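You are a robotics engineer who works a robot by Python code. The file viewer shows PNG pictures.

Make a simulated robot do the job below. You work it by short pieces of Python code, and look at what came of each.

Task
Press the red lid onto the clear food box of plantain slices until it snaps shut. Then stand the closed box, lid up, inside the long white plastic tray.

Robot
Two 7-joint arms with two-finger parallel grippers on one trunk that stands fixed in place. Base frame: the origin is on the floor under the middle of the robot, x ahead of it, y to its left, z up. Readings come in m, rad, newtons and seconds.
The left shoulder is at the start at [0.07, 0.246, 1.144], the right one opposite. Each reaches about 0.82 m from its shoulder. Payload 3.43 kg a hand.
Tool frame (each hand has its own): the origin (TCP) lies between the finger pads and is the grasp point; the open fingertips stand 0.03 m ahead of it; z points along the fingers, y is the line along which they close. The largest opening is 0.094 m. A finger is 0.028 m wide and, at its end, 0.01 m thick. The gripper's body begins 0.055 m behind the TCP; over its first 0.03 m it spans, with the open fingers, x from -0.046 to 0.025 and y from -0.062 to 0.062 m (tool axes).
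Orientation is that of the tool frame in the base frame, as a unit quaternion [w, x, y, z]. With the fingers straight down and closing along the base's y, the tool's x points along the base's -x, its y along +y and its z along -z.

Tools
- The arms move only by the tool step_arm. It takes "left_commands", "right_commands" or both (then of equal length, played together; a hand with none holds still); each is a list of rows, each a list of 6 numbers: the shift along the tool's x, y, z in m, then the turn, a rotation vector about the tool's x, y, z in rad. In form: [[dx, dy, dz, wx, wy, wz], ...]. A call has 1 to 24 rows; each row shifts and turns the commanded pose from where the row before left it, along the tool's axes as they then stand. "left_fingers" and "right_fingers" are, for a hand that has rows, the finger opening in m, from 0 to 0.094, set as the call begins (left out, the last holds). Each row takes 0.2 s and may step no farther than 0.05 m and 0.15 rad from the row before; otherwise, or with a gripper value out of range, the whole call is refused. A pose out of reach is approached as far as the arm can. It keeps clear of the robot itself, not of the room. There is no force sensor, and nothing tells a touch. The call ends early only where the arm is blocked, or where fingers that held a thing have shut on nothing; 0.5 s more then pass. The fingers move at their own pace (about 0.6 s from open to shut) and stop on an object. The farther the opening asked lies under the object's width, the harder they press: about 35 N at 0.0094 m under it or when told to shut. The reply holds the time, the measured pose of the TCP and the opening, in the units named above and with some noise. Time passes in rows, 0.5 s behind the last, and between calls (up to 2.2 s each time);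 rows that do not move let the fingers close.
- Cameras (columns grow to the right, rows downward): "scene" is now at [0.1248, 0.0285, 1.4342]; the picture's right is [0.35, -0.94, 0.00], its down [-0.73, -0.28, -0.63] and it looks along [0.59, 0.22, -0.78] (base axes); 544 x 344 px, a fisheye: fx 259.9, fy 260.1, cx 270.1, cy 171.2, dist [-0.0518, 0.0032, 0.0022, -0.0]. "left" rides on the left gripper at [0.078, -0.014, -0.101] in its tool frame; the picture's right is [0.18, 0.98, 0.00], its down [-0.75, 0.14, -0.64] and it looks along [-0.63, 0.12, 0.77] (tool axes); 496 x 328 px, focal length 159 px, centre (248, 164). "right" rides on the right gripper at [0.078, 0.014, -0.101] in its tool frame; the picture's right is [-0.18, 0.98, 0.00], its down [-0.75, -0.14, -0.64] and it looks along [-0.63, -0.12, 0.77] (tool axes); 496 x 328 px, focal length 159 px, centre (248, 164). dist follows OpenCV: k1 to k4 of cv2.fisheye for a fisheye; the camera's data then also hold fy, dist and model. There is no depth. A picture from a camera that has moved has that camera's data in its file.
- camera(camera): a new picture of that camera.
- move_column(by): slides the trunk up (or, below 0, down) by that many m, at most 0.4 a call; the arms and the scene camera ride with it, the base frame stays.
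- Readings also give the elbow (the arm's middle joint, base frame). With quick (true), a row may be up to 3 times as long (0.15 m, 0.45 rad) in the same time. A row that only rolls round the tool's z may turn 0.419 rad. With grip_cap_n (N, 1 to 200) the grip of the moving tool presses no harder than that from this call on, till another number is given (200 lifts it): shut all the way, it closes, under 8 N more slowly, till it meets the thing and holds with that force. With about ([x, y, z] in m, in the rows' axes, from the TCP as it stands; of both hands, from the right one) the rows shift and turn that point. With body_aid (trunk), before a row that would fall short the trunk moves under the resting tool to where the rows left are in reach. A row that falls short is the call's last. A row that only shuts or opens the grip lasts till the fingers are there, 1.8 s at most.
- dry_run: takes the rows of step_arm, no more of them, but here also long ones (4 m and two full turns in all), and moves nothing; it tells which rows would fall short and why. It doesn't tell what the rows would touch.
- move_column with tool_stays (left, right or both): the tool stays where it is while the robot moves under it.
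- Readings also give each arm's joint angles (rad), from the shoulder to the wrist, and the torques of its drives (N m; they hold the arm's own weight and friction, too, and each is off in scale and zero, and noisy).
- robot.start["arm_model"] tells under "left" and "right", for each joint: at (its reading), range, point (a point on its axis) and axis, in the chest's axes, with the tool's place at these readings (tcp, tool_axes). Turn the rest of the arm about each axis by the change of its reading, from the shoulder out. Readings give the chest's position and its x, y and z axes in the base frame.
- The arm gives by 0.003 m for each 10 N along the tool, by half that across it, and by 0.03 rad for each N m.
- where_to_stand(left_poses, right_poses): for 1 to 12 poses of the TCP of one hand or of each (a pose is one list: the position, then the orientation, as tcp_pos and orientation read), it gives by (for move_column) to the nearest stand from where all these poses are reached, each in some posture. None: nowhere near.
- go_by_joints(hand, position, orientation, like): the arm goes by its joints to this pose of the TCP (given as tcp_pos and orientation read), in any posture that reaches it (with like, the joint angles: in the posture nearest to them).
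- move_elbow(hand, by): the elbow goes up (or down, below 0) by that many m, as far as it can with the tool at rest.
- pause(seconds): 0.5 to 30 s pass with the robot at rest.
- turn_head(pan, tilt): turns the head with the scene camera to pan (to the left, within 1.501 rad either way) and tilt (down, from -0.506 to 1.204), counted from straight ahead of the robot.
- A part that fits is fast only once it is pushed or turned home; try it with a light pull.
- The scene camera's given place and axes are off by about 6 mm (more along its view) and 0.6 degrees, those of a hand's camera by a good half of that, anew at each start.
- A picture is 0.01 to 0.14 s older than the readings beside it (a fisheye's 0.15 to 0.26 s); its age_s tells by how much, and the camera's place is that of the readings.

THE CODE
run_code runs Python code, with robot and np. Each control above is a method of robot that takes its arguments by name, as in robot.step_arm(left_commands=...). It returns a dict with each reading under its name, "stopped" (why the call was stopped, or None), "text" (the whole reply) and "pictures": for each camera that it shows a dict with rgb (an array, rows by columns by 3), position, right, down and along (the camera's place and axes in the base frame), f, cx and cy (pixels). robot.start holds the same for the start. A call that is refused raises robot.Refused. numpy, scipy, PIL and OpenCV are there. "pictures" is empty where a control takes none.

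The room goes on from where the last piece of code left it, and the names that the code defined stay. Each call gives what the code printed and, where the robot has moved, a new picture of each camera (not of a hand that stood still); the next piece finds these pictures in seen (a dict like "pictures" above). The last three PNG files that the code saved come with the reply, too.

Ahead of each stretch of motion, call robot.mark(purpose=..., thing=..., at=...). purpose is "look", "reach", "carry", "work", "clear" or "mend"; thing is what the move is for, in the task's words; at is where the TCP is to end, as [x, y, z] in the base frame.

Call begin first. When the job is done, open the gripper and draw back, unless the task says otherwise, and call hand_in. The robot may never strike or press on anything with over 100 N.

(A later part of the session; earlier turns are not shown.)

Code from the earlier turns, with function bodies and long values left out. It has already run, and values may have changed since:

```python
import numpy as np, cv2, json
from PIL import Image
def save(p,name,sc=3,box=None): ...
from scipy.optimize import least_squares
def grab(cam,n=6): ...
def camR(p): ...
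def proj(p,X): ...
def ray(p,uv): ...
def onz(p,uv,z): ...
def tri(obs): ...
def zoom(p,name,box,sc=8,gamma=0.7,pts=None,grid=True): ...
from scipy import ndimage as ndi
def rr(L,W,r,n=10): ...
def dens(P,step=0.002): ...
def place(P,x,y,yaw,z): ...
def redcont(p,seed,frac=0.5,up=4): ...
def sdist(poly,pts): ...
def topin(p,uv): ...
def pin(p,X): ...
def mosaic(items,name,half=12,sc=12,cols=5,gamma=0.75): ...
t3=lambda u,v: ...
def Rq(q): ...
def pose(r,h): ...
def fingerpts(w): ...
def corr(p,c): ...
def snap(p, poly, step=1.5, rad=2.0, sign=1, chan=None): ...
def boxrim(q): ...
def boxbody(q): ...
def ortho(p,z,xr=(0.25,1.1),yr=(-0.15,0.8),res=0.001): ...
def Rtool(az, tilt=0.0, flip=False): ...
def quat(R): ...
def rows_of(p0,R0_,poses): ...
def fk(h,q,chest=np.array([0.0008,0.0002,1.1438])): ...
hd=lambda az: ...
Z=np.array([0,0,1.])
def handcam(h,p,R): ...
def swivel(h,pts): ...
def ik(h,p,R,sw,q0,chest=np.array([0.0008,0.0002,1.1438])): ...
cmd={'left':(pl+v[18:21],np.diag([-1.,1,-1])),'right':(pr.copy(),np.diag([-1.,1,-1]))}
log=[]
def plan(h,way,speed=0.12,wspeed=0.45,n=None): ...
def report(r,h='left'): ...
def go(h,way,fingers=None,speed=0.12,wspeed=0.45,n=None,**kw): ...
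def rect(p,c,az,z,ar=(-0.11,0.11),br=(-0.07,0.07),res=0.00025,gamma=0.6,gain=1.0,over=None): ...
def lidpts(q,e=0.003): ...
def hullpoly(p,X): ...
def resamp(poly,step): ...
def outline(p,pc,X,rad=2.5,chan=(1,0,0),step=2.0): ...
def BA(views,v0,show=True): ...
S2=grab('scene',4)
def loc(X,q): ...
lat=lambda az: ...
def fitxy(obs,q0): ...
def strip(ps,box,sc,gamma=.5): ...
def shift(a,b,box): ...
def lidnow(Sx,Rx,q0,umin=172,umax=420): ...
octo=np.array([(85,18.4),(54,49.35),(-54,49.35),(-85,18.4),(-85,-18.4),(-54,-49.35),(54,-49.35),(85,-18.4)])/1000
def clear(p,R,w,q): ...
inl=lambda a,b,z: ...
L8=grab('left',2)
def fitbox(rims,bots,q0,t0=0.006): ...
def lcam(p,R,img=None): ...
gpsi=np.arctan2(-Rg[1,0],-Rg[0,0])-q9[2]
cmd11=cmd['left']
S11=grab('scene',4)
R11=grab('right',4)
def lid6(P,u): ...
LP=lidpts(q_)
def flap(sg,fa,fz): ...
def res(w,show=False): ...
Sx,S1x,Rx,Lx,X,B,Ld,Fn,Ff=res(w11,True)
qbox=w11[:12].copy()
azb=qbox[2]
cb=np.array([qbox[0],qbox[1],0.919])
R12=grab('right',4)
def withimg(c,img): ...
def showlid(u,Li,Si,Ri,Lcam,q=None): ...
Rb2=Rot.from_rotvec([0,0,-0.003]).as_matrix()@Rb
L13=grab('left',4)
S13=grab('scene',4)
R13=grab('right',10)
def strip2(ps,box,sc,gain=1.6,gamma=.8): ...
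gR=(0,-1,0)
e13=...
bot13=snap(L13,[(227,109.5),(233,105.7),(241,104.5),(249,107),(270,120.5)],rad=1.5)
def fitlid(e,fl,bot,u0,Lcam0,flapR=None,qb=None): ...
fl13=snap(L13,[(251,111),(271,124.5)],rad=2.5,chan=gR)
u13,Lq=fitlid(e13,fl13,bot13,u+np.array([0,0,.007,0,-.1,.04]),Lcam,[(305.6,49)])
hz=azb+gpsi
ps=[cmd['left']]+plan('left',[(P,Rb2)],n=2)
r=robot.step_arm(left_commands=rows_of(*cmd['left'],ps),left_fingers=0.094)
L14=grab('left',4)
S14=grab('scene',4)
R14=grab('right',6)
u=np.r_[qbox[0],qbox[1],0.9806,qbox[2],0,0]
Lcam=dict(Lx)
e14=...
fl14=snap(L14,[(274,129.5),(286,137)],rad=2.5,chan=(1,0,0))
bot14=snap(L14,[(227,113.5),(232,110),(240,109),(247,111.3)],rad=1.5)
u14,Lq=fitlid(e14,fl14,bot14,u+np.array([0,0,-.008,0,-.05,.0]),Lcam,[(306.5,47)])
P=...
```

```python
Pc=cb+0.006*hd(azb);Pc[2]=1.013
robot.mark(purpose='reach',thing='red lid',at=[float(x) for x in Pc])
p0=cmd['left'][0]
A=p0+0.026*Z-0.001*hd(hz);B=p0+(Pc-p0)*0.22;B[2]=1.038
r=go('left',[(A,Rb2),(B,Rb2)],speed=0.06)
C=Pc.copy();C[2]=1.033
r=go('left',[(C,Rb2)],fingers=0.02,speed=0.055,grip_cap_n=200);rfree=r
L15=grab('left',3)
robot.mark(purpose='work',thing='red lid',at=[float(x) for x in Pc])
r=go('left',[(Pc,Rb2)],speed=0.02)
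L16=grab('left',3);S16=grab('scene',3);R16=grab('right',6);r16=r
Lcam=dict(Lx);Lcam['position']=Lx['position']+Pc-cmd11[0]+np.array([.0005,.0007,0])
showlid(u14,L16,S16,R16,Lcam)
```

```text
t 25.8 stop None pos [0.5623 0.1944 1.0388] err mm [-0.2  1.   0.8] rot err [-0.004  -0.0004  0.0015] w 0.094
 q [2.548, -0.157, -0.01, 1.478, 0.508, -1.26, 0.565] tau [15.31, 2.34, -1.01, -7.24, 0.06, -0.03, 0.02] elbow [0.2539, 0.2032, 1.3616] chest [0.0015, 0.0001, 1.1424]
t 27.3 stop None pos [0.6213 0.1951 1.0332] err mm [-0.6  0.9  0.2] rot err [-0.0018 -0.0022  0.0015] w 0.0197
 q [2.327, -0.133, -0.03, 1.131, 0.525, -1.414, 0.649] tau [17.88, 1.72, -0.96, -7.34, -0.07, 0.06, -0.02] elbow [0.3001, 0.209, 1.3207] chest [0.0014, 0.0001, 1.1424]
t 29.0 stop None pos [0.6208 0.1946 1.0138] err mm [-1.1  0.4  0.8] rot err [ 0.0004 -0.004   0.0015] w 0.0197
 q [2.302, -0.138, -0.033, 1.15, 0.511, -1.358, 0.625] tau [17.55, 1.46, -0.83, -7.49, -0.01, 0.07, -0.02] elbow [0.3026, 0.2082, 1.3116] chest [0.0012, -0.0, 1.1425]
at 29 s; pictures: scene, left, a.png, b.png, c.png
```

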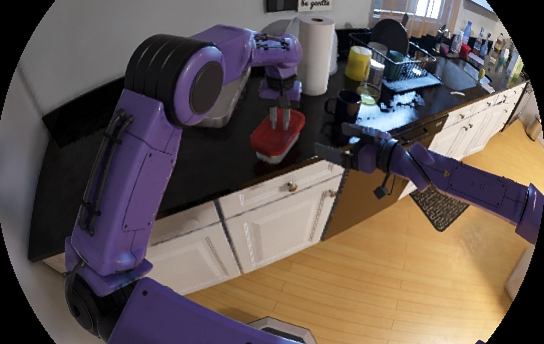

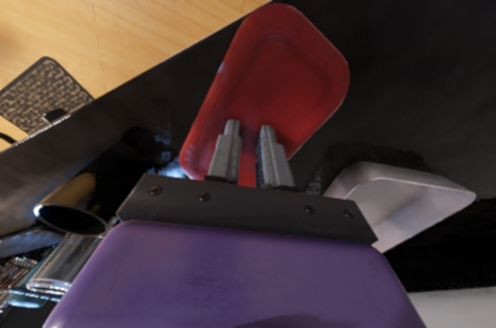

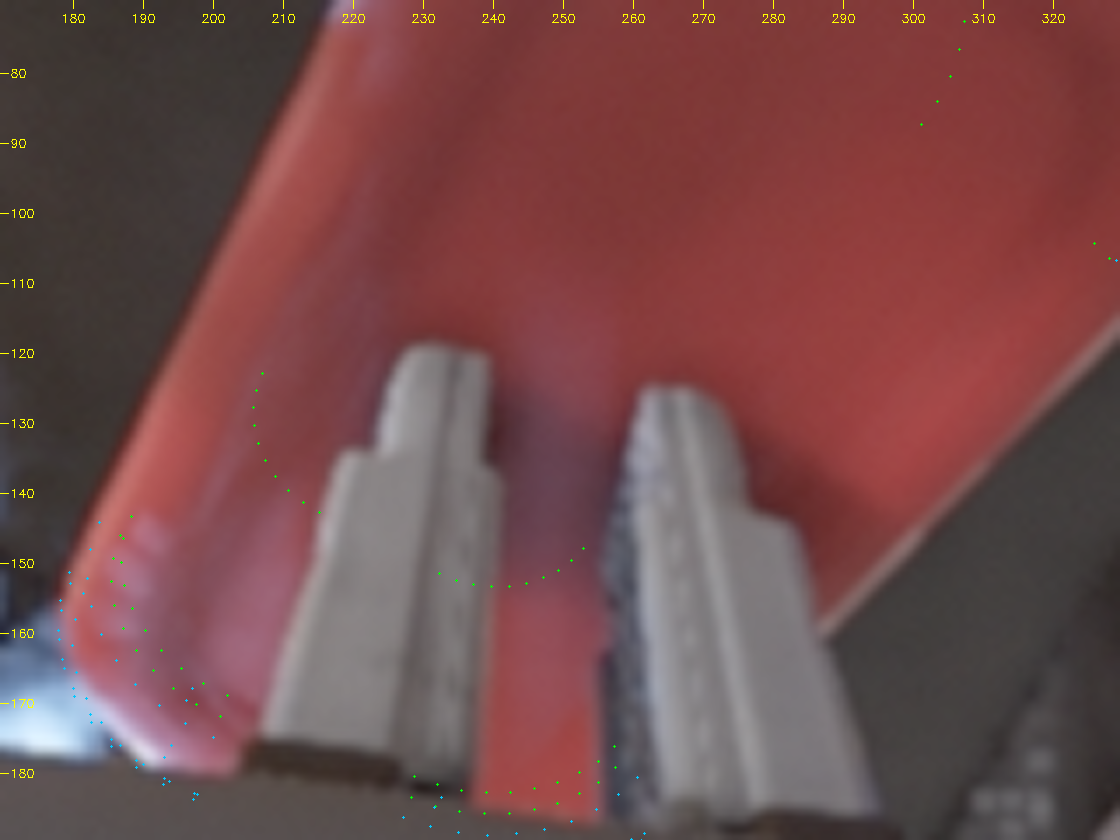

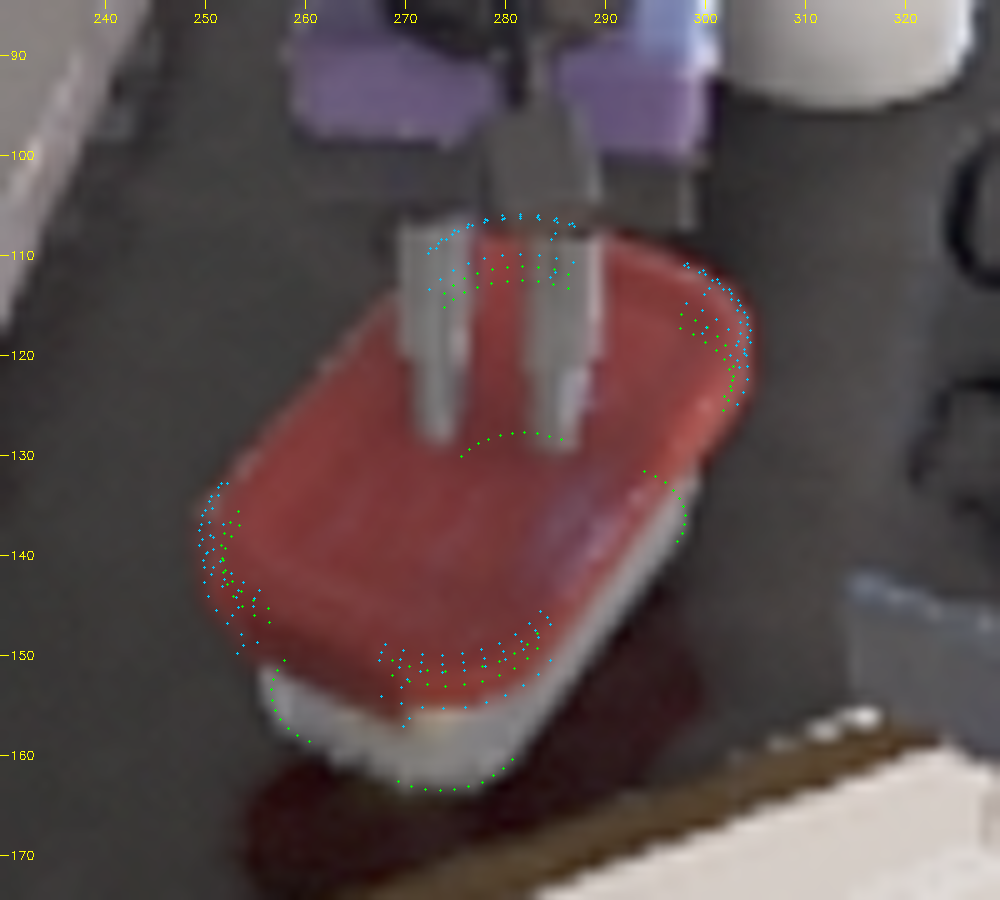

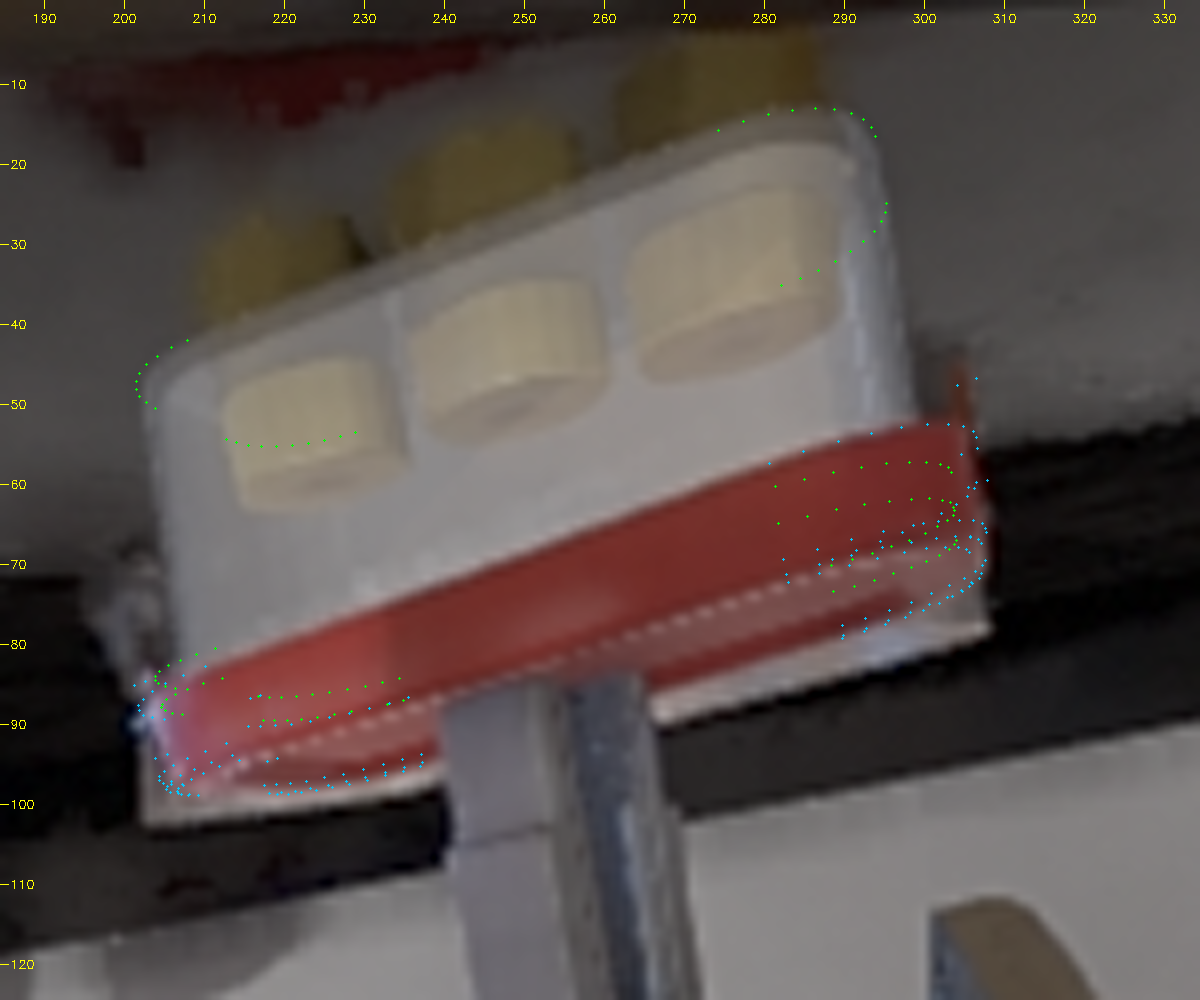

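```python
def force(r,r0):
    q=np.array(r['left_joint angles']);J=np.array([(fk('left',q+1e-4*np.eye(7)[i])[0]-fk('left',q)[0])/1e-4 for i in range(7)])
    return -np.linalg.lstsq(J,np.array(r['left_joint torques'])-np.array(r0['left_joint torques']),rcond=None)[0]
def autofit(Si,Ri,u0,it=2):
    u=u0.copy()
    for k in range(it):
        Ld=lid6(LP,u);rad=4 if k==0 else 1.5
        a=outline(Ri,Rx,Ld,rad=rad,chan=(0.5,-1,0));a=a[((a[:,0]>211)&(a[:,0]<234))|((a[:,0]>272)&(a[:,0]<297))]
        b=outline(Si,S1x,Ld,rad=rad*.7,chan=(1,-.3,0));b=b[((b[:,0]>292)&(b[:,1]<127))|((b[:,0]<267)&(b[:,1]<146))]
        f=least_squares(lambda u:np.r_[sdist(pin(Rx,lid6(LP,u)),topin(Rx,a)),sdist(pin(S1x,lid6(LP,u)),topin(S1x,b))],u,x_scale=.01,loss='soft_l1',f_scale=.3);u=f.x
    Y=loc(lid6(np.c_[octo,np.zeros(8)],u),qbox)
    print('lid in box',np.round(loc(u[:3],qbox)[0,:2]*1000,1),'z',round(u[2],4),'ypr',np.round([u[3]-qbox[2],u[4],u[5]],3),'skirt vs rim',np.round((Y[:,2]-qbox[3])*1000,1),'res',round(np.median(np.abs(f.fun)),2));return u
u16=autofit(S16,R16,u14)
r=go('left',[(Pc-0.007*Z,Rb2)],speed=0.012);print('F',force(r,r16))
L17=grab('left',2);S17=grab('scene',3);R17=grab('right',4);r17=r
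u17=autofit(S17,R17,u16,3)
zoom(R17,'c.png',(185,0,335,125),8,gamma=.7,pts=[proj(Rx,boxrim(qbox)),proj(Rx,lid6(LP,u17))])
```

```text
lid in box [0.2 0.7] z 0.9723 ypr [ 0.012 -0.057  0.003] skirt vs rim [ 0.3 -1.4 -7.5 -9.4 -9.5 -7.8 -1.7  0.2] res 0.11
t 29.7 stop None pos [0.6219 0.1944 1.0135] err mm [0.  0.2 7.5] rot err [ 0.003  -0.0097  0.0035] w 0.0198
 q [2.3, -0.14, -0.033, 1.152, 0.506, -1.346, 0.621] tau [12.6, 0.64, -0.46, -3.89, 0.17, -0.03, -0.02] elbow [0.3029, 0.2093, 1.3134] chest [-0.0016, 0.0001, 1.1436]
F [2.4663 0.3747 8.5696]
lid in box [1.4 1.3] z 0.9708 ypr [ 0.011 -0.048  0.026] skirt vs rim [ -1.6  -2.3  -7.4  -9.7 -10.6  -9.9  -4.8  -2.5] res 0.1
at 30 s; pictures: scene, c.png
```

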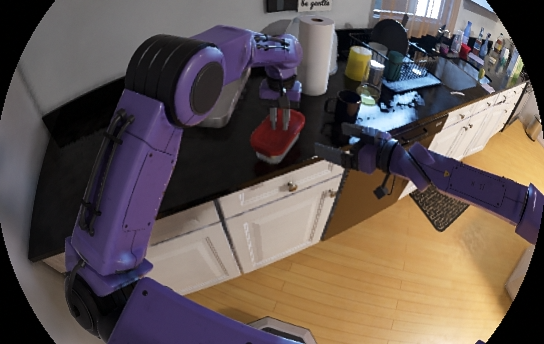

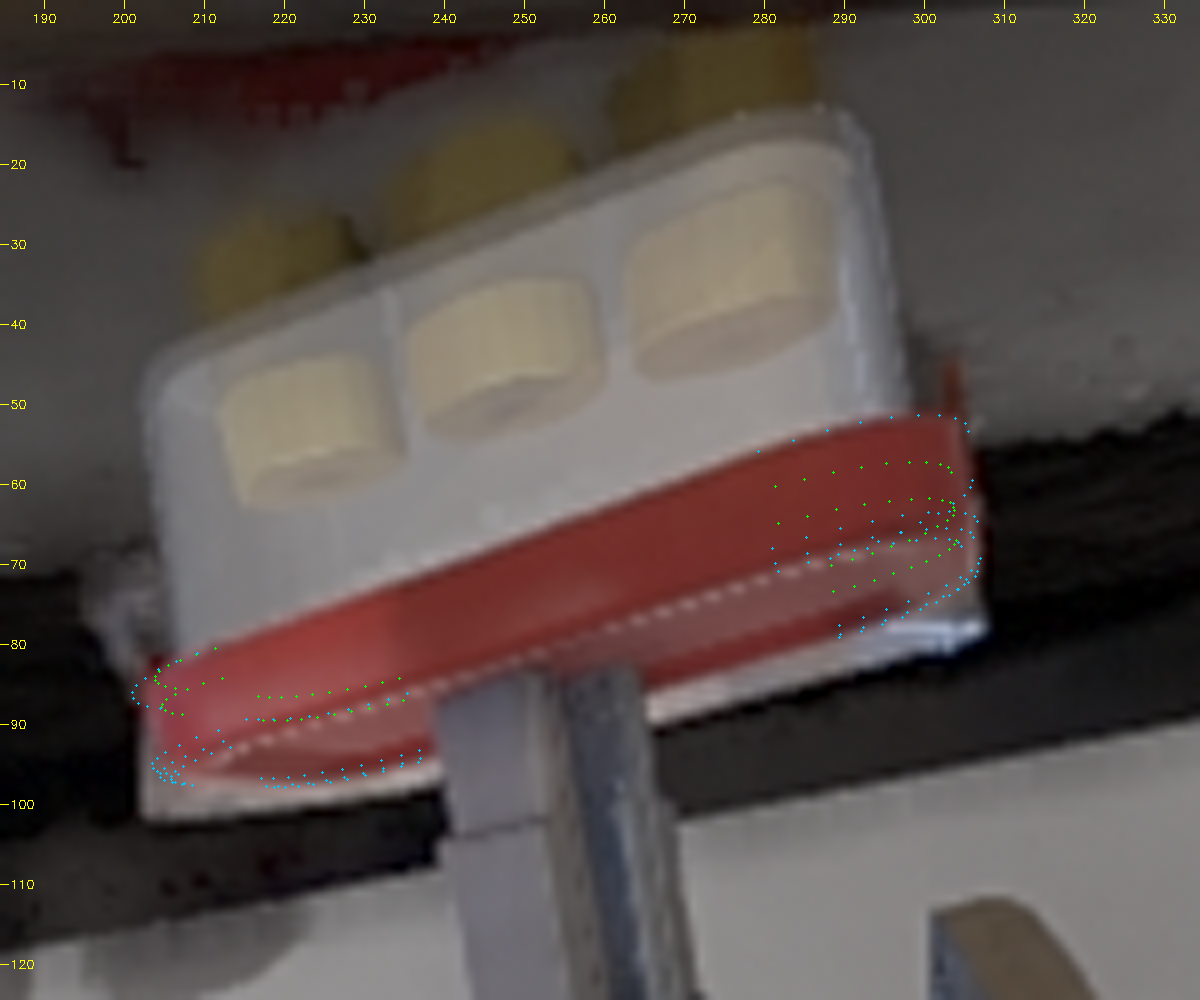

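```python
P=Pc-0.005*Z-0.0025*hd(azb)-0.0025*lat(azb)
r=go('left',[(P,Rb2)],n=3);print('F',force(r,r16))
S18=grab('scene',3);R18=grab('right',4);r18=r
u18=autofit(S18,R18,u17,4)
def boxshift(Ri): return [float(np.round(sdist(pin(Rx,boxbody(qbox)),topin(Rx,c)).mean(),2)) for c in(snap(Ri,[(206,43.5),(280,14.3)],rad=3,chan=(0,0,1)),snap(Ri,[(293.7,20),(297.5,42)],rad=2.5),snap(Ri,[(205,72),(203,53)],rad=3))]
print(boxshift(R16),boxshift(R17),boxshift(R18))
zoom(R18,'c.png',(185,0,335,125),8,gamma=.7,pts=[proj(Rx,boxrim(qbox)),proj(Rx,lid6(LP,u18))])
```

```text
t 30.7 stop None pos [0.6194 0.1932 1.0127] err mm [0.4 1.  4.7] rot err [ 0.0037 -0.0157  0.0015] w 0.0198
 q [2.313, -0.145, -0.033, 1.171, 0.503, -1.332, 0.618] tau [13.6, 0.14, 0.52, -3.17, 0.44, -0.43, 0.0] elbow [0.304, 0.2082, 1.3127] chest [-0.0001, 0.0002, 1.1422]
F [7.574  1.9313 5.7683]
lid in box [-0.1  0.5] z 0.9713 ypr [ 0.013 -0.048  0.027] skirt vs rim [ -0.9  -1.5  -6.8  -9.1 -10.1  -9.5  -4.2  -1.9] res 0.11
[-2.21, -0.14, -0.32] [-1.64, -0.4, 0.03] [-1.91, -0.15, -0.56]
at 31 s; pictures: scene, c.png
```

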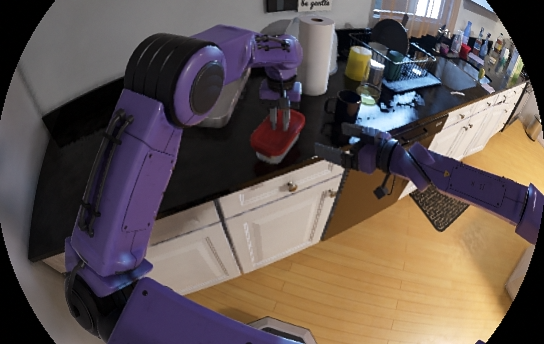

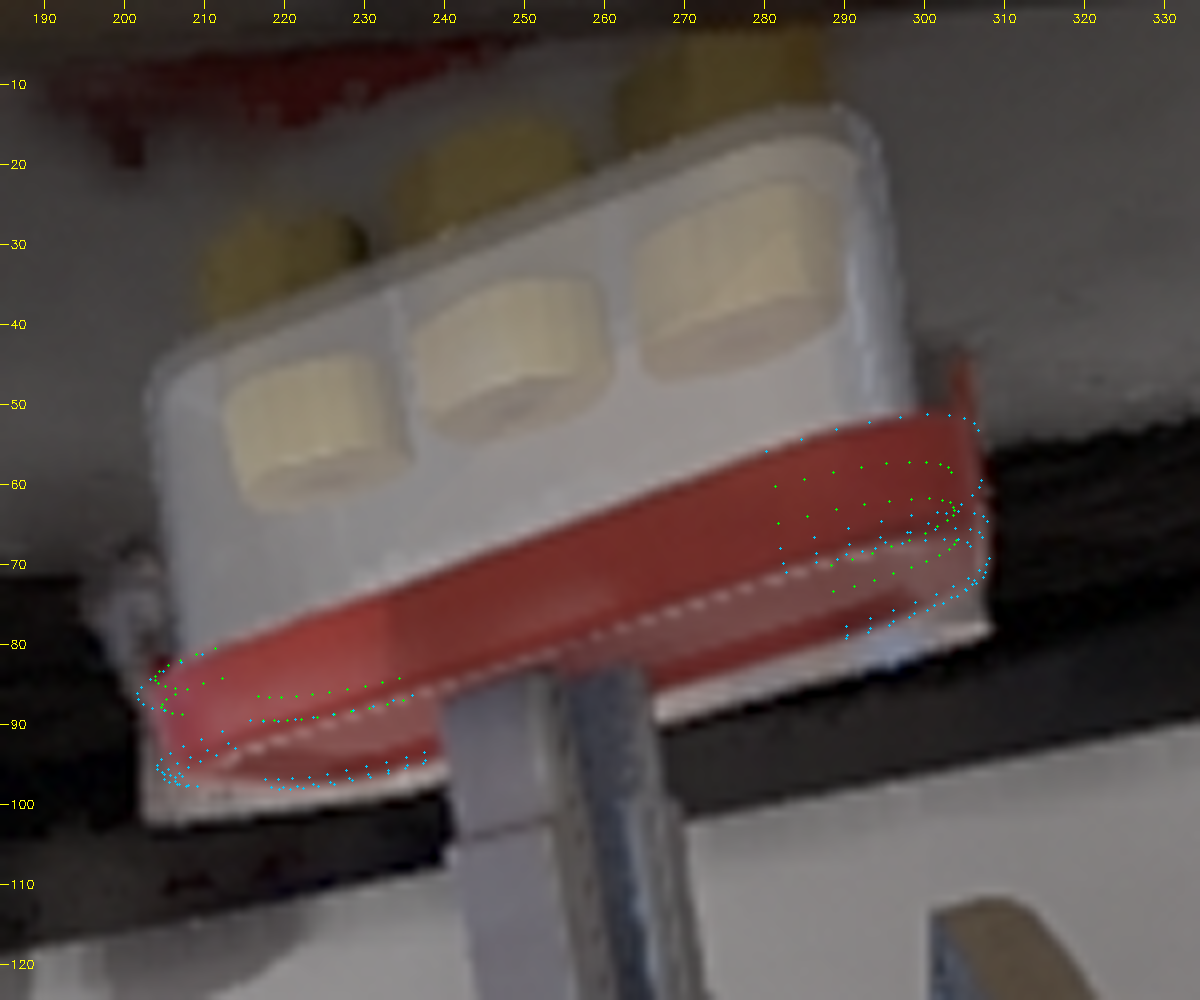

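```python
def shiftc(a,b,box,ch):
    x0,y0,x1,y1=box;g=lambda p:np.asarray(p['rgb'],float)@np.array(ch,float)
    A=ndi.gaussian_filter(g(a),.7);B=ndi.gaussian_filter(g(b),.7);yy,xx=np.mgrid[y0:y1,x0:x1]
    f=least_squares(lambda d:(ndi.map_coordinates(B,[yy+d[1],xx+d[0]],order=3)*d[2]+d[3]-A[y0:y1,x0:x1]).ravel(),[0.01,0.01,1,0],diff_step=None,loss='soft_l1');return np.round(f.x[:2],2)
def cmp(Ra,Rb_,Sa,Sb):
    print(' R bg',shiftc(Ra,Rb_,(105,72,155,120),(.3,.6,.1)),shiftc(Ra,Rb_,(340,40,380,95),(.3,.6,.1)),'slices',shiftc(Ra,Rb_,(208,41,236,66),(.5,.5,-1)),shiftc(Ra,Rb_,(260,21,292,49),(.5,.5,-1)),'lid far',shiftc(Ra,Rb_,(198,74,232,102),(1,-1,0)),'near',shiftc(Ra,Rb_,(280,42,313,85),(1,-1,0)))
    print(' S bg',shiftc(Sa,Sb,(280,175,305,200),(.3,.6,.1)),'box',shiftc(Sa,Sb,(253,157,288,168),(0,1,0)),'lid left',shiftc(Sa,Sb,(245,120,266,152),(1,-1,0)),'right',shiftc(Sa,Sb,(292,108,309,130),(1,-1,0)))
cmp(R16,R17,S16,S17);cmp(R16,R18,S16,S18);cmp(R11,R16,S11,S16)
Image.fromarray(strip2([S2,S16,S17,S18],(243,102,311,168),6,gain=1.2,gamma=.7)).save('a.png')
Lc15=lcam(*pose(rfree,'left'),L15)
zoom(L15,'b.png',(165,0,365,190),5,gamma=.6,pts=[proj(Lc15,dens(boxrim(qbox)[:40],.006)),proj(Lc15,lid6(LP,u14))])
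```

```text
R bg [-0.24 -0.46] [-0.1  -0.17] slices [-0.36 -0.34] [-0.51 -0.38] lid far [-2.3 -1.4] near [-0.93 -1.11]
 S bg [ 0.03 -0.03] box [ 0.07 -0.02] lid left [ 0.04 -0.02] right [0.02 0.22]
 R bg [-0.03 -0.08] [-0.02 -0.02] slices [ 0.18 -0.3 ] [ 0.5  -0.52] lid far [-1.51 -1.3 ] near [ 0.33 -1.4 ]
 S bg [ 0.02 -0.01] box [-0.01  0.16] lid left [0.06 0.09] right [0.1  0.28]
 R bg [-0.09 -0.07] [-0.01  0.  ] slices [ 0.1  -0.21] [ 0.48 -0.68] lid far [ 2.44 -8.48] near [ 1.21 -0.39]
 S bg [ 0.01 -0.01] box [-0.04  0.1 ] lid left [-1.95 15.42] right [-3.09 -7.11]
at 31 s; pictures: a.png, b.png
```

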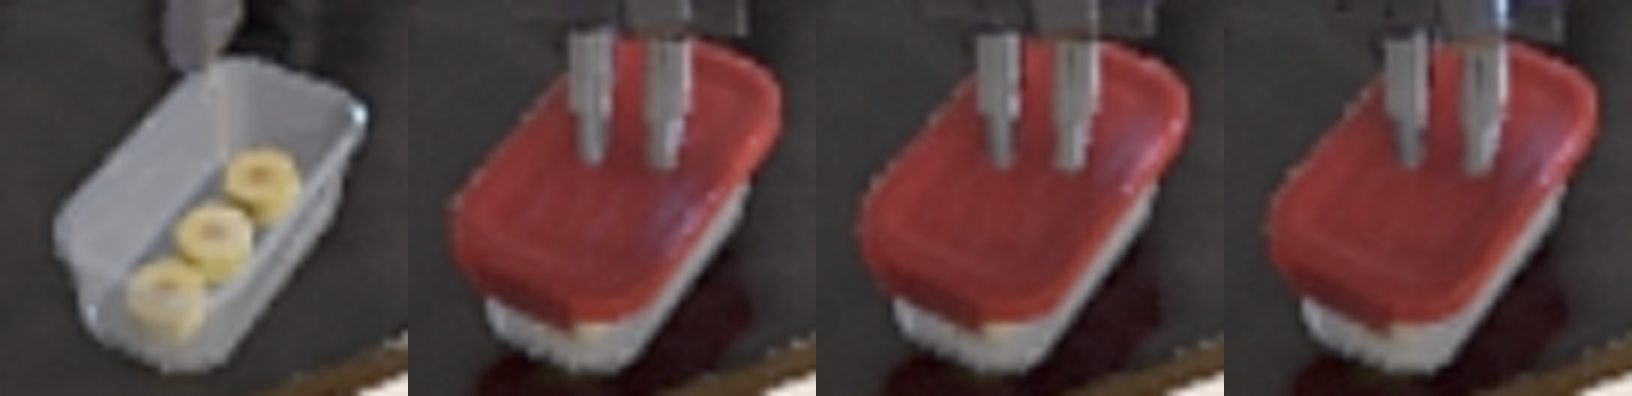

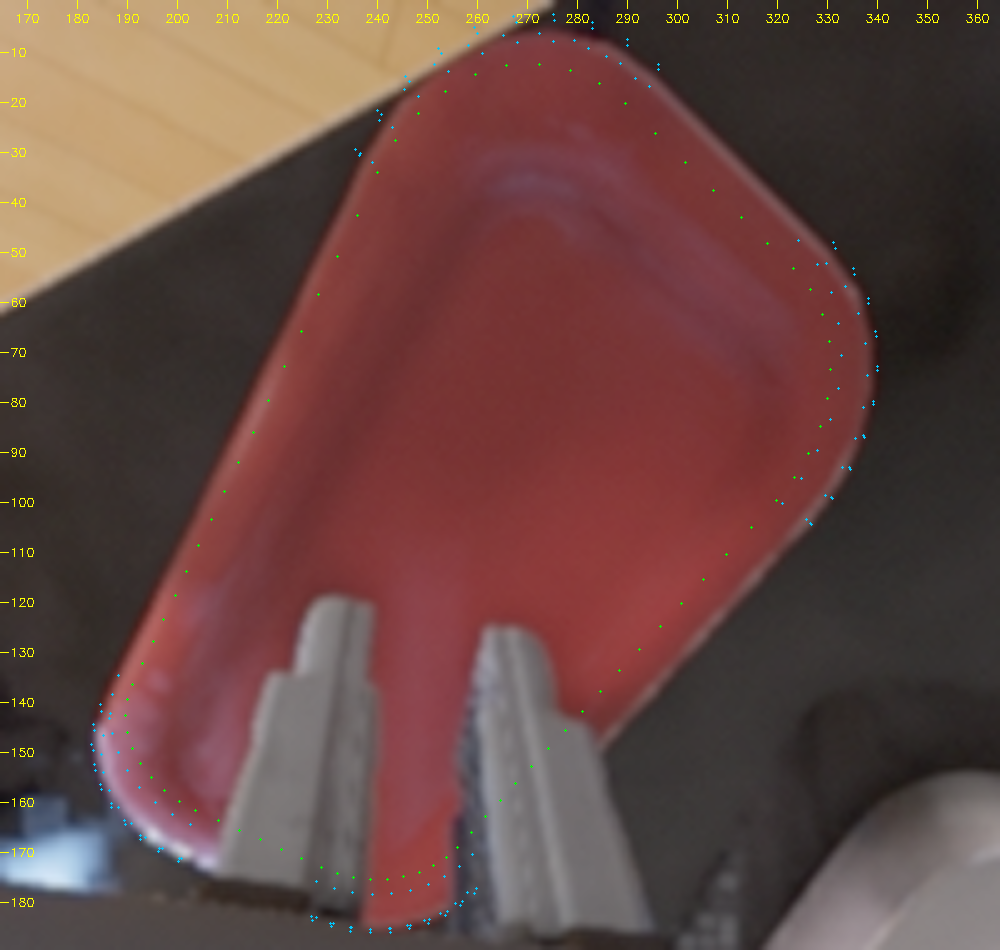

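```python
P=cmd['left'][0].copy();P[2]=Pc[2]-0.015
robot.mark(purpose='work',thing='red lid',at=[float(x) for x in P])
r=go('left',[(P,Rb2)],n=4);print('F',force(r,r16))
S19=grab('scene',3);R19=grab('right',4);r19=r
u19=autofit(S19,R19,u18,4);cmp(R16,R19,S16,S19)
zoom(R19,'c.png',(185,0,335,125),8,gamma=.7,pts=[proj(Rx,boxrim(qbox)),proj(Rx,lid6(LP,u19))])
```

```text
t 31.8 stop None pos [0.6189 0.1934 1.0113] err mm [-0.1  1.2 13.3] rot err [ 0.0109 -0.027   0.0015] w 0.0196
 q [2.313, -0.148, -0.037, 1.176, 0.496, -1.311, 0.611] tau [4.99, -0.28, 1.25, 1.55, 0.79, -0.46, 0.03] elbow [0.2992, 0.2052, 1.3143] chest [-0.0016, -0.001, 1.1424]
F [ 6.8196  2.0881 21.4417]
lid in box [0.3 0.4] z 0.97 ypr [ 0.011 -0.047  0.024] skirt vs rim [ -2.4  -3.1  -8.2 -10.4 -11.3 -10.6  -5.5  -3.3] res 0.1
 R bg [-0.63 -0.97] [-0.29 -0.26] slices [-0.14 -1.27] [-0.37 -1.13] lid far [-2.51 -2.  ] near [-0.52 -2.09]
 S bg [ 0.07 -0.1 ] box [0.04 0.27] lid left [0.14 0.38] right [0.19 0.66]
at 32 s; pictures: scene, c.png
```

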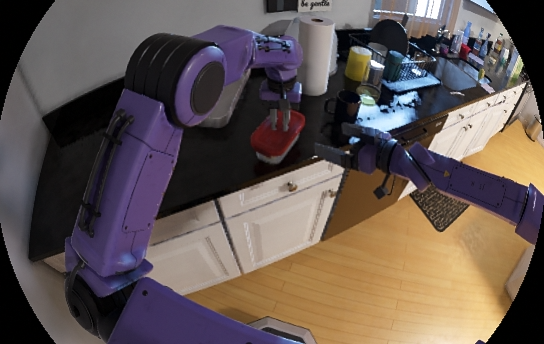

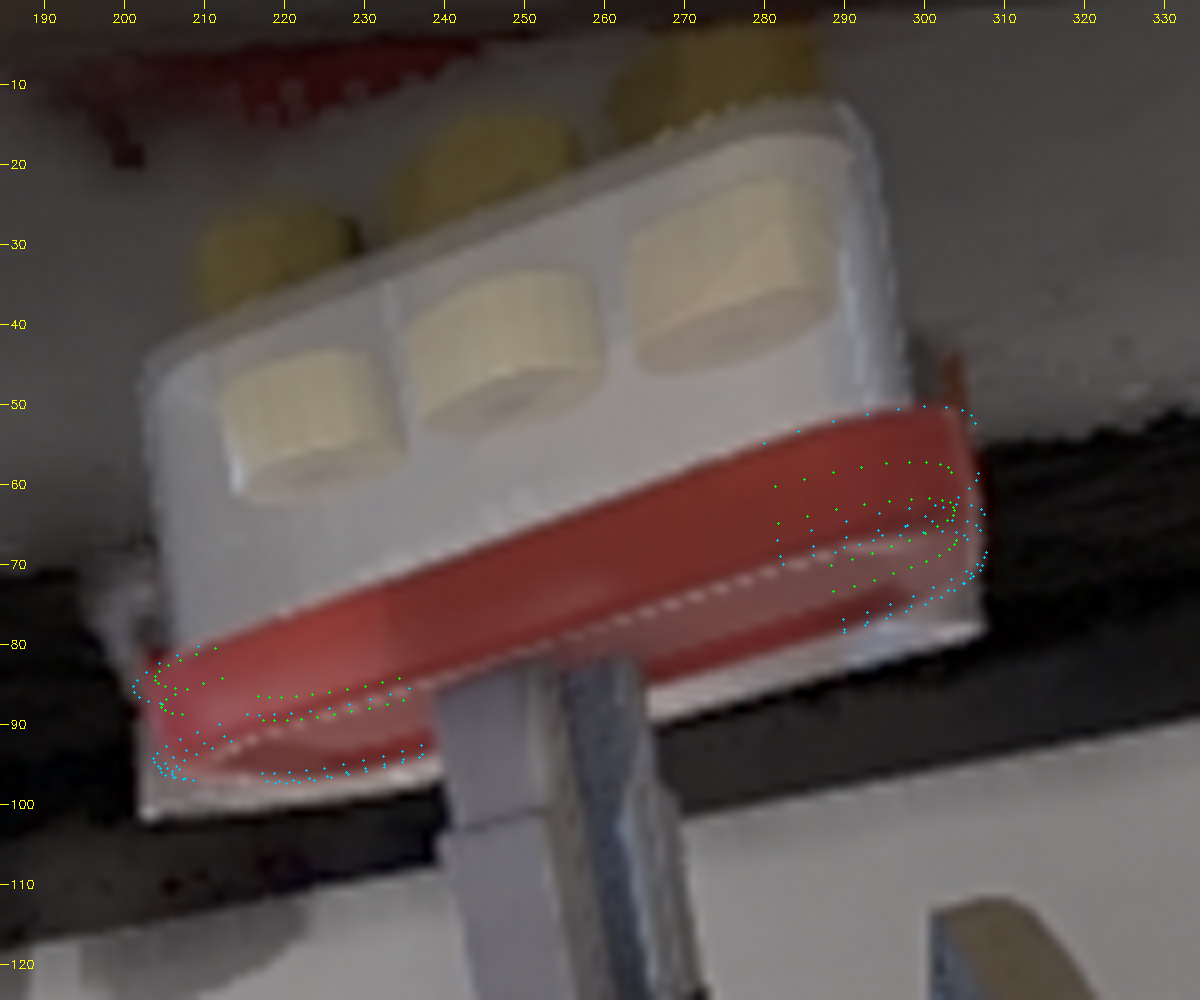

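```python
d=hd(azb)+lat(azb)
P=Pc-0.0055*Z+0.0028*d
robot.mark(purpose='mend',thing='red lid',at=[float(x) for x in P])
r=go('left',[(Pc-0.006*Z-0.0005*d,Rb2),(P,Rb2)],n=5);print('F',force(r,r16))
S20=grab('scene',3);R20=grab('right',4);r20=r
u20=autofit(S20,R20,u18,4);cmp(R16,R20,S16,S20)
zoom(R20,'c.png',(185,0,335,125),8,gamma=.7,pts=[proj(Rx,boxrim(qbox)),proj(Rx,lid6(LP,u20))])
```

```text
t 33.3 stop None pos [0.6244 0.1987 1.0091] err mm [-0.7  2.2  1.6] rot err [0.     0.     0.0035] w 0.0196
 q [2.281, -0.131, -0.033, 1.131, 0.506, -1.358, 0.625] tau [18.23, 1.6, -0.74, -7.54, 0.03, 0.07, 0.01] elbow [0.3087, 0.2117, 1.3081] chest [0.0009, -0.0001, 1.1441]
F [ 0.9476  0.0211 -1.3594]
lid in box [1.6 1.3] z 0.9679 ypr [ 0.009  0.001 -0.017] skirt vs rim [-9.3 -9.8 -9.7 -9.1 -8.5 -8.  -8.1 -8.7] res 0.1
 R bg [-0.17 -0.24] [-0.03 -0.06] slices [-0.27 -0.24] [ 0.03 -0.4 ] lid far [-2.52 -3.78] near [-0.97  0.5 ]
 S bg [ 0.04 -0.03] box [ 0.06 -0.09] lid left [0.14 0.3 ] right [-0.66  1.46]
at 33 s; pictures: scene, left, c.png
```

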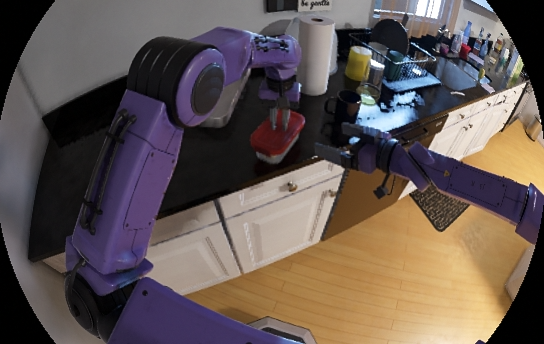

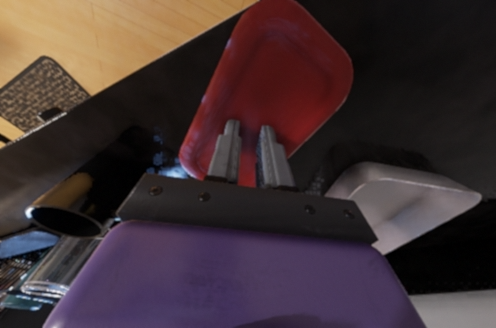

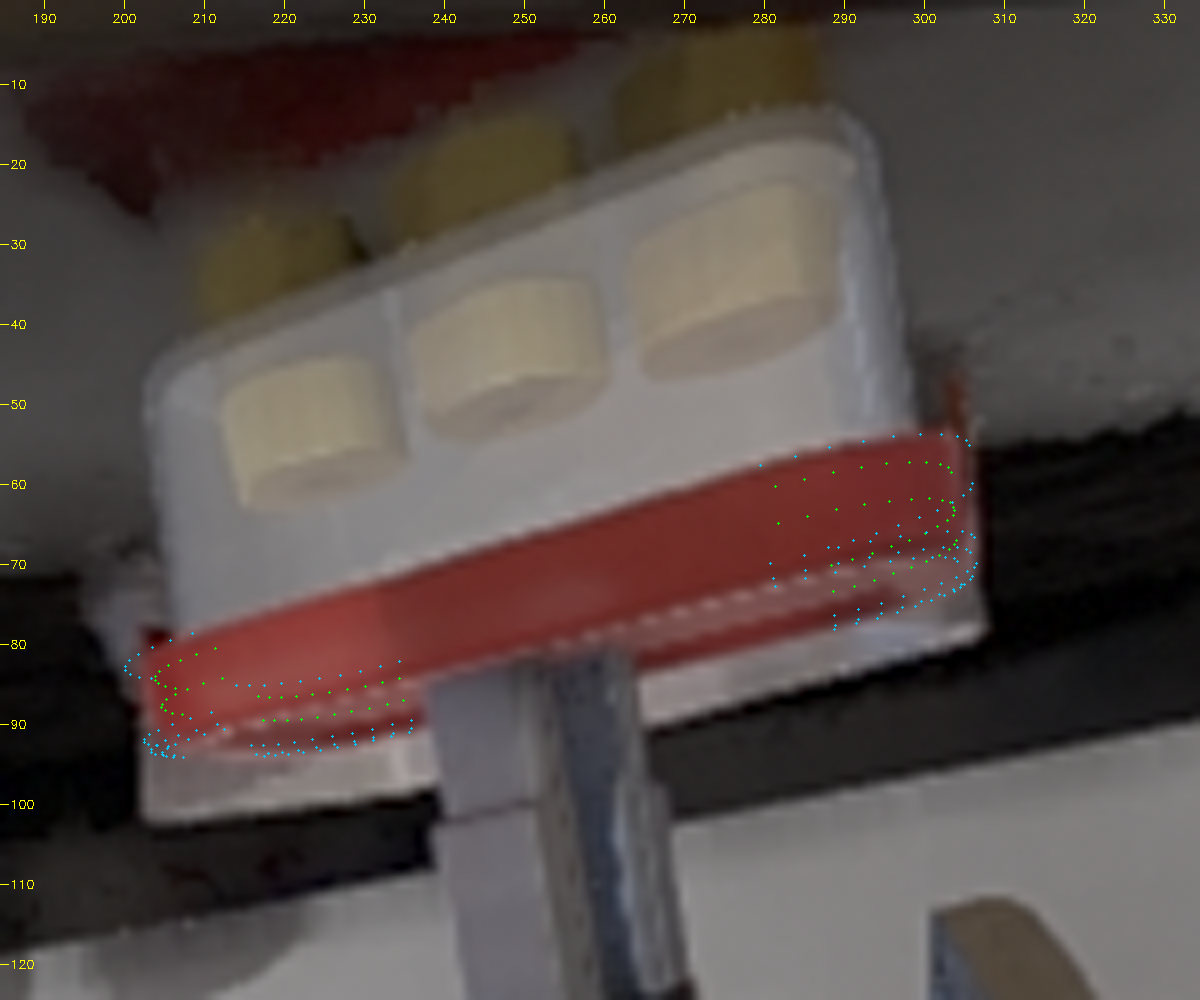

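```python
Pt=cmd['left'][0].copy();P=Pt-0.019*Z
robot.mark(purpose='work',thing='red lid',at=[float(x) for x in P])
r=go('left',[(P,Rb2)],n=6);print('F',force(r,r20))
S21=grab('scene',3);R21=grab('right',4);r21=r
u21=autofit(S21,R21,u20,4);cmp(R20,R21,S20,S21)
zoom(R21,'c.png',(185,0,335,125),8,gamma=.7,pts=[proj(Rx,boxrim(qbox)),proj(Rx,lid6(LP,u21))])
```

```text
t 34.9 stop None pos [0.6239 0.1986 1.0086] err mm [-1.2  2.1 20.1] rot err [ 0.0017 -0.0159  0.0015] w 0.0196
 q [2.272, -0.131, -0.037, 1.124, 0.501, -1.342, 0.618] tau [-0.78, -0.09, 1.4, 3.3, 0.41, 0.01, 0.04] elbow [0.3085, 0.2094, 1.3083] chest [-0.0037, -0.0013, 1.1447]
F [ 0.6911  1.8909 33.8941]
lid in box [3.2 2. ] z 0.966 ypr [ 0.022  0.006 -0.02 ] skirt vs rim [-11.8 -12.2 -11.5 -10.7 -10.   -9.5 -10.2 -11. ] res 0.11
 R bg [-0.82 -1.19] [-0.53 -0.32] slices [-1.1  -0.89] [-1.66 -0.89] lid far [-0.8  -1.16] near [-2.3  -0.52]
 S bg [ 0.11 -0.15] box [ 0.06 -0.09] lid left [ 0.41 -0.21] right [0.13 0.12]
at 35 s; pictures: scene, right, c.png
```

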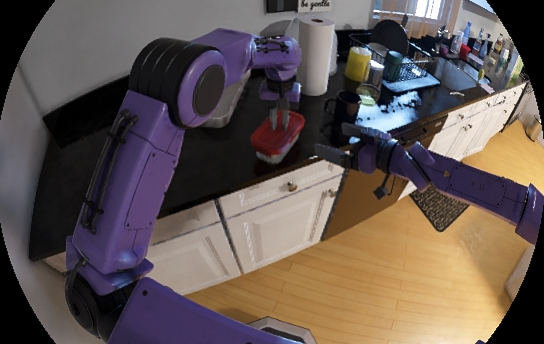

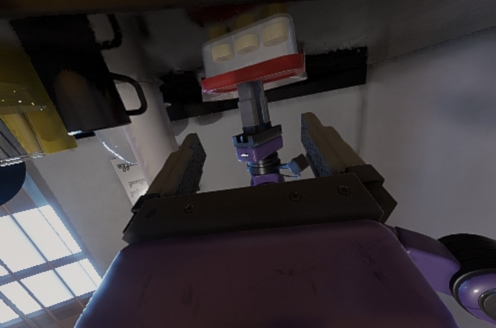

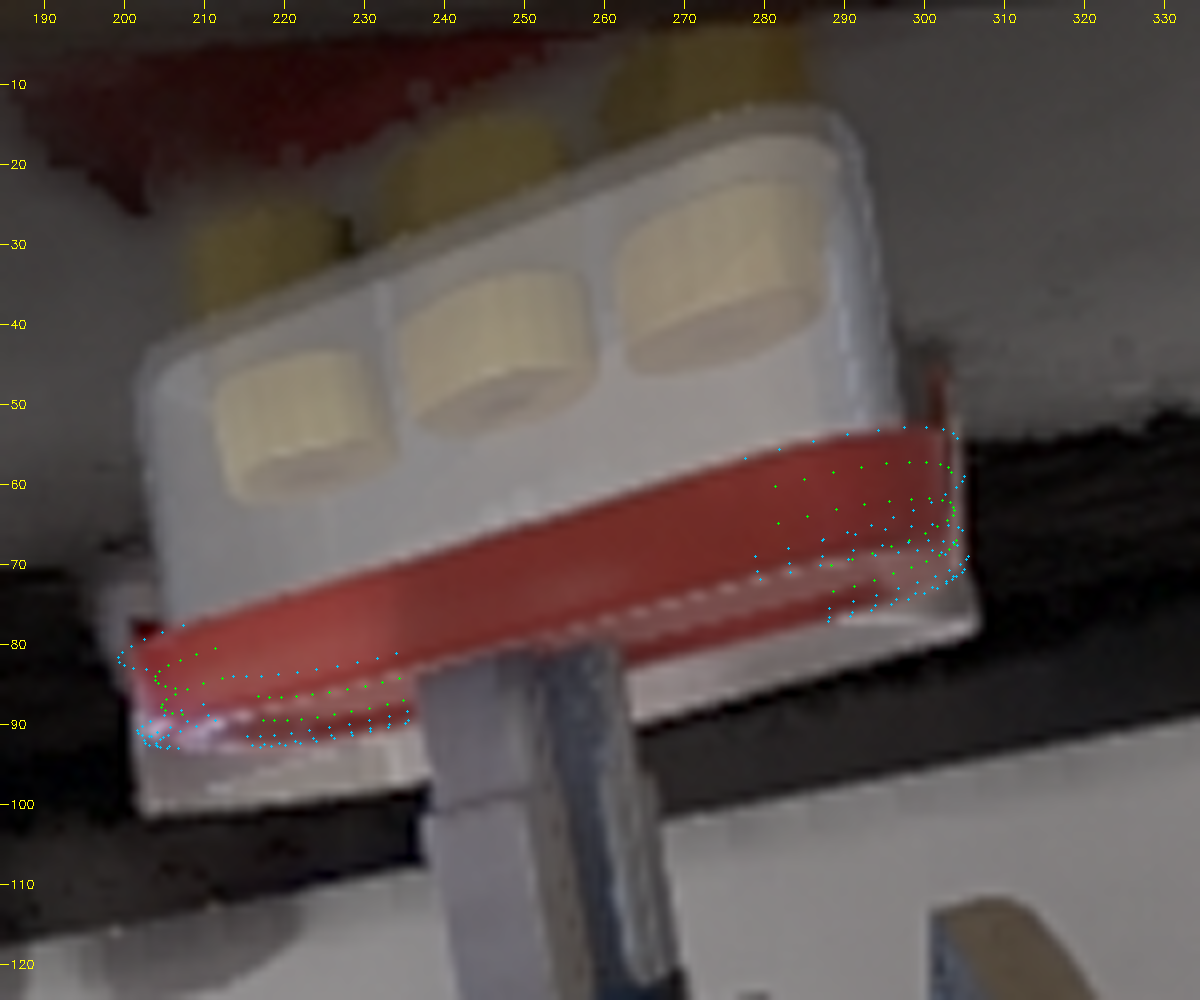

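```python
r=go('left',[(Pt-0.0255*Z,Rb2)],n=3);print('F',force(r,r20))
S22=grab('scene',3);R22=grab('right',4);r22=r
u22=autofit(S22,R22,u21,4);cmp(R20,R22,S20,S22)
zoom(R22,'c.png',(185,0,335,125),8,gamma=.7)
```

```text
t 35.7 stop None pos [0.6236 0.1968 1.0078] err mm [-1.5  0.3 25.8] rot err [ 0.0019 -0.0179  0.0035] w 0.0196
 q [2.269, -0.131, -0.037, 1.121, 0.499, -1.339, 0.618] tau [-6.64, -0.66, 1.89, 6.72, 0.51, -0.03, 0.02] elbow [0.3095, 0.208, 1.3037] chest [-0.005, -0.0021, 1.143]
F [ 1.0866  2.2808 44.2466]
lid in box [4.3 2.5] z 0.9651 ypr [ 0.02   0.006 -0.021] skirt vs rim [-12.6 -13.1 -12.4 -11.6 -10.8 -10.4 -11.  -11.8] res 0.1
 R bg [-1.19 -1.74] [-0.83 -0.41] slices [-1.59 -1.2 ] [-2.41 -1.09] lid far [-1.69 -1.45] near [-2.87 -1.04]
 S bg [ 0.12 -0.34] box [ 0.06 -0.2 ] lid left [ 0.65 -0.38] right [0.14 0.1 ]
at 36 s; pictures: scene, c.png
```

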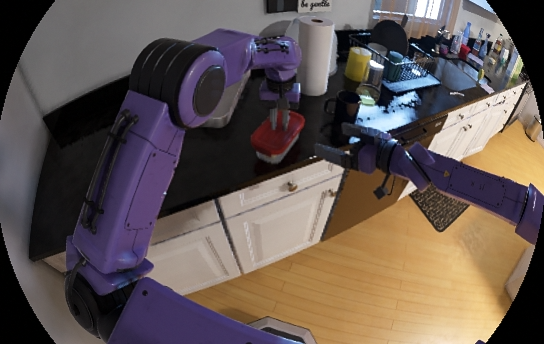

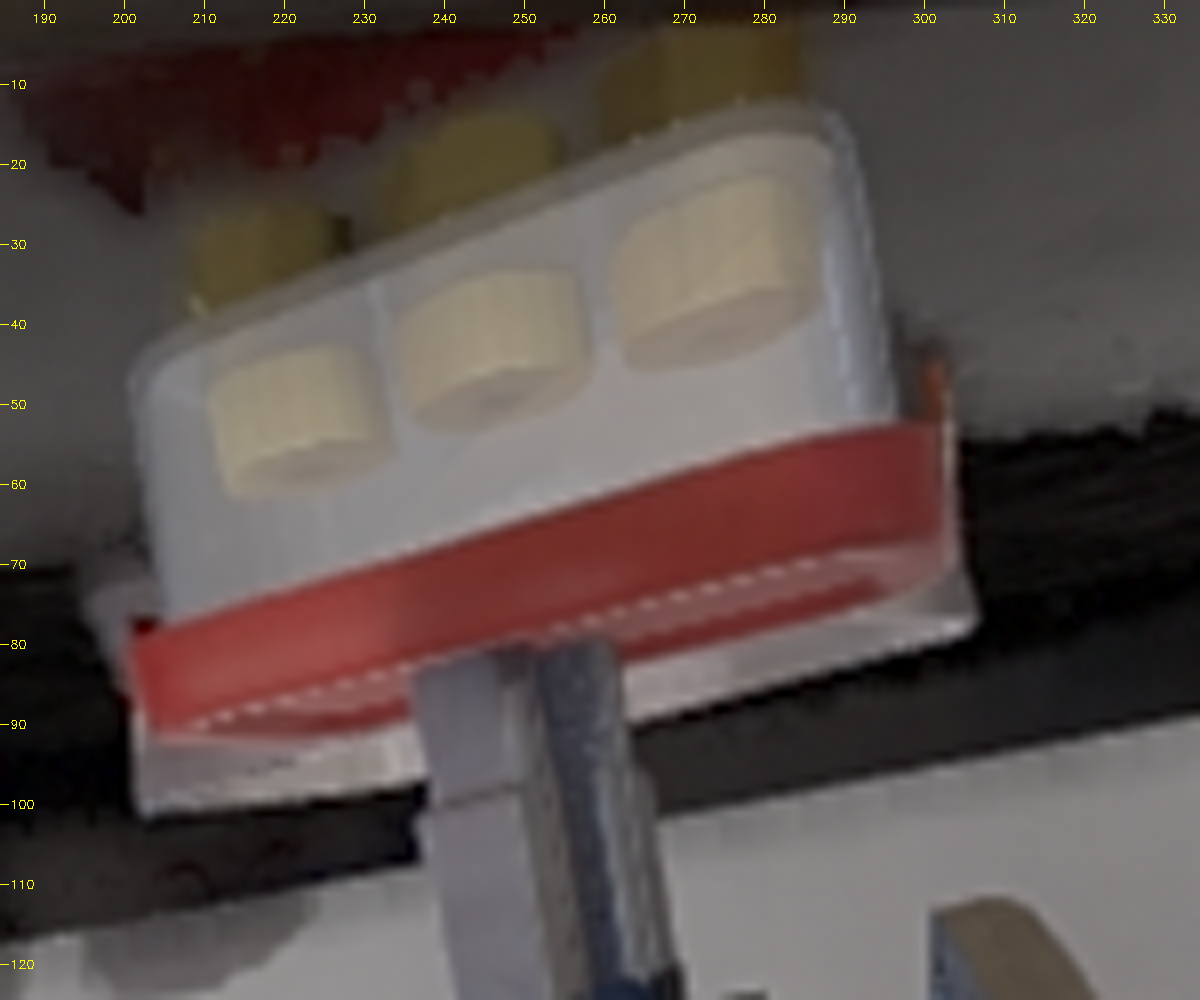

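```python
G2=np.array([0.5516,0.1944,0.9945])+0.0009*hd(azb)+0.0005*lat(azb)+0.0005*hd(hz)
robot.mark(purpose='reach',thing='closed food box',at=[float(x) for x in G2])
P=Pt.copy();P[2]=1.022
r=go('left',[(P,Rb2)],n=4)
A=G2+0.012*hd(hz);A[2]=1.030;B=G2-0.008*hd(hz);B[2]=1.017;C=G2-0.007*hd(hz)+0.003*Z
r=go('left',[(A,Rb2),(B,Rb2),(C,Rb2),(G2,Rb2)],fingers=0.094,n=13)
S23=grab('scene',3);R23=grab('right',4);L23=grab('left',3)
cmp(R20,R23,S20,S23)
Image.fromarray(strip2([L8,L23],(180,95,320,195),5,gain=1.3,gamma=.6)).save('a.png')
zoom(R23,'c.png',(185,0,335,125),8,gamma=.7,pts=[proj(Rx,boxrim(qbox)),proj(Rx,lid6(LP,u20))])
```

```text
t 37.0 stop None pos [0.6247 0.1958 1.0237] err mm [-0.4 -0.7  1.7] rot err [ 0.0004 -0.004   0.0015] w 0.0196
 q [2.306, -0.126, -0.026, 1.122, 0.51, -1.395, 0.642] tau [18.25, 1.52, -0.61, -7.4, 0.0, -0.05, 0.01] elbow [0.304, 0.2115, 1.3146] chest [0.0004, -0.0001, 1.1431]
t 40.2 stop None pos [0.5537 0.1956 0.9961] err mm [0.6 0.8 1.6] rot err [ 0.0002 -0.002   0.0015] w 0.0936
 q [2.512, -0.169, -0.01, 1.559, 0.478, -1.115, 0.504] tau [15.15, 2.41, -1.11, -6.49, -0.03, 0.09, -0.05] elbow [0.2618, 0.1964, 1.3548] chest [-0.0001, -0.0002, 1.1429]
 R bg [0.23 0.25] [0.06 0.03] slices [0.28 0.21] [0.41 0.11] lid far [0.38 0.15] near [ 2.76 -0.29]
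 S bg [ 0.   -0.01] box [0.   0.03] lid left [1.31 3.07] right [0.5  0.11]
at 40 s; pictures: scene, right, left, a.png, c.png
```

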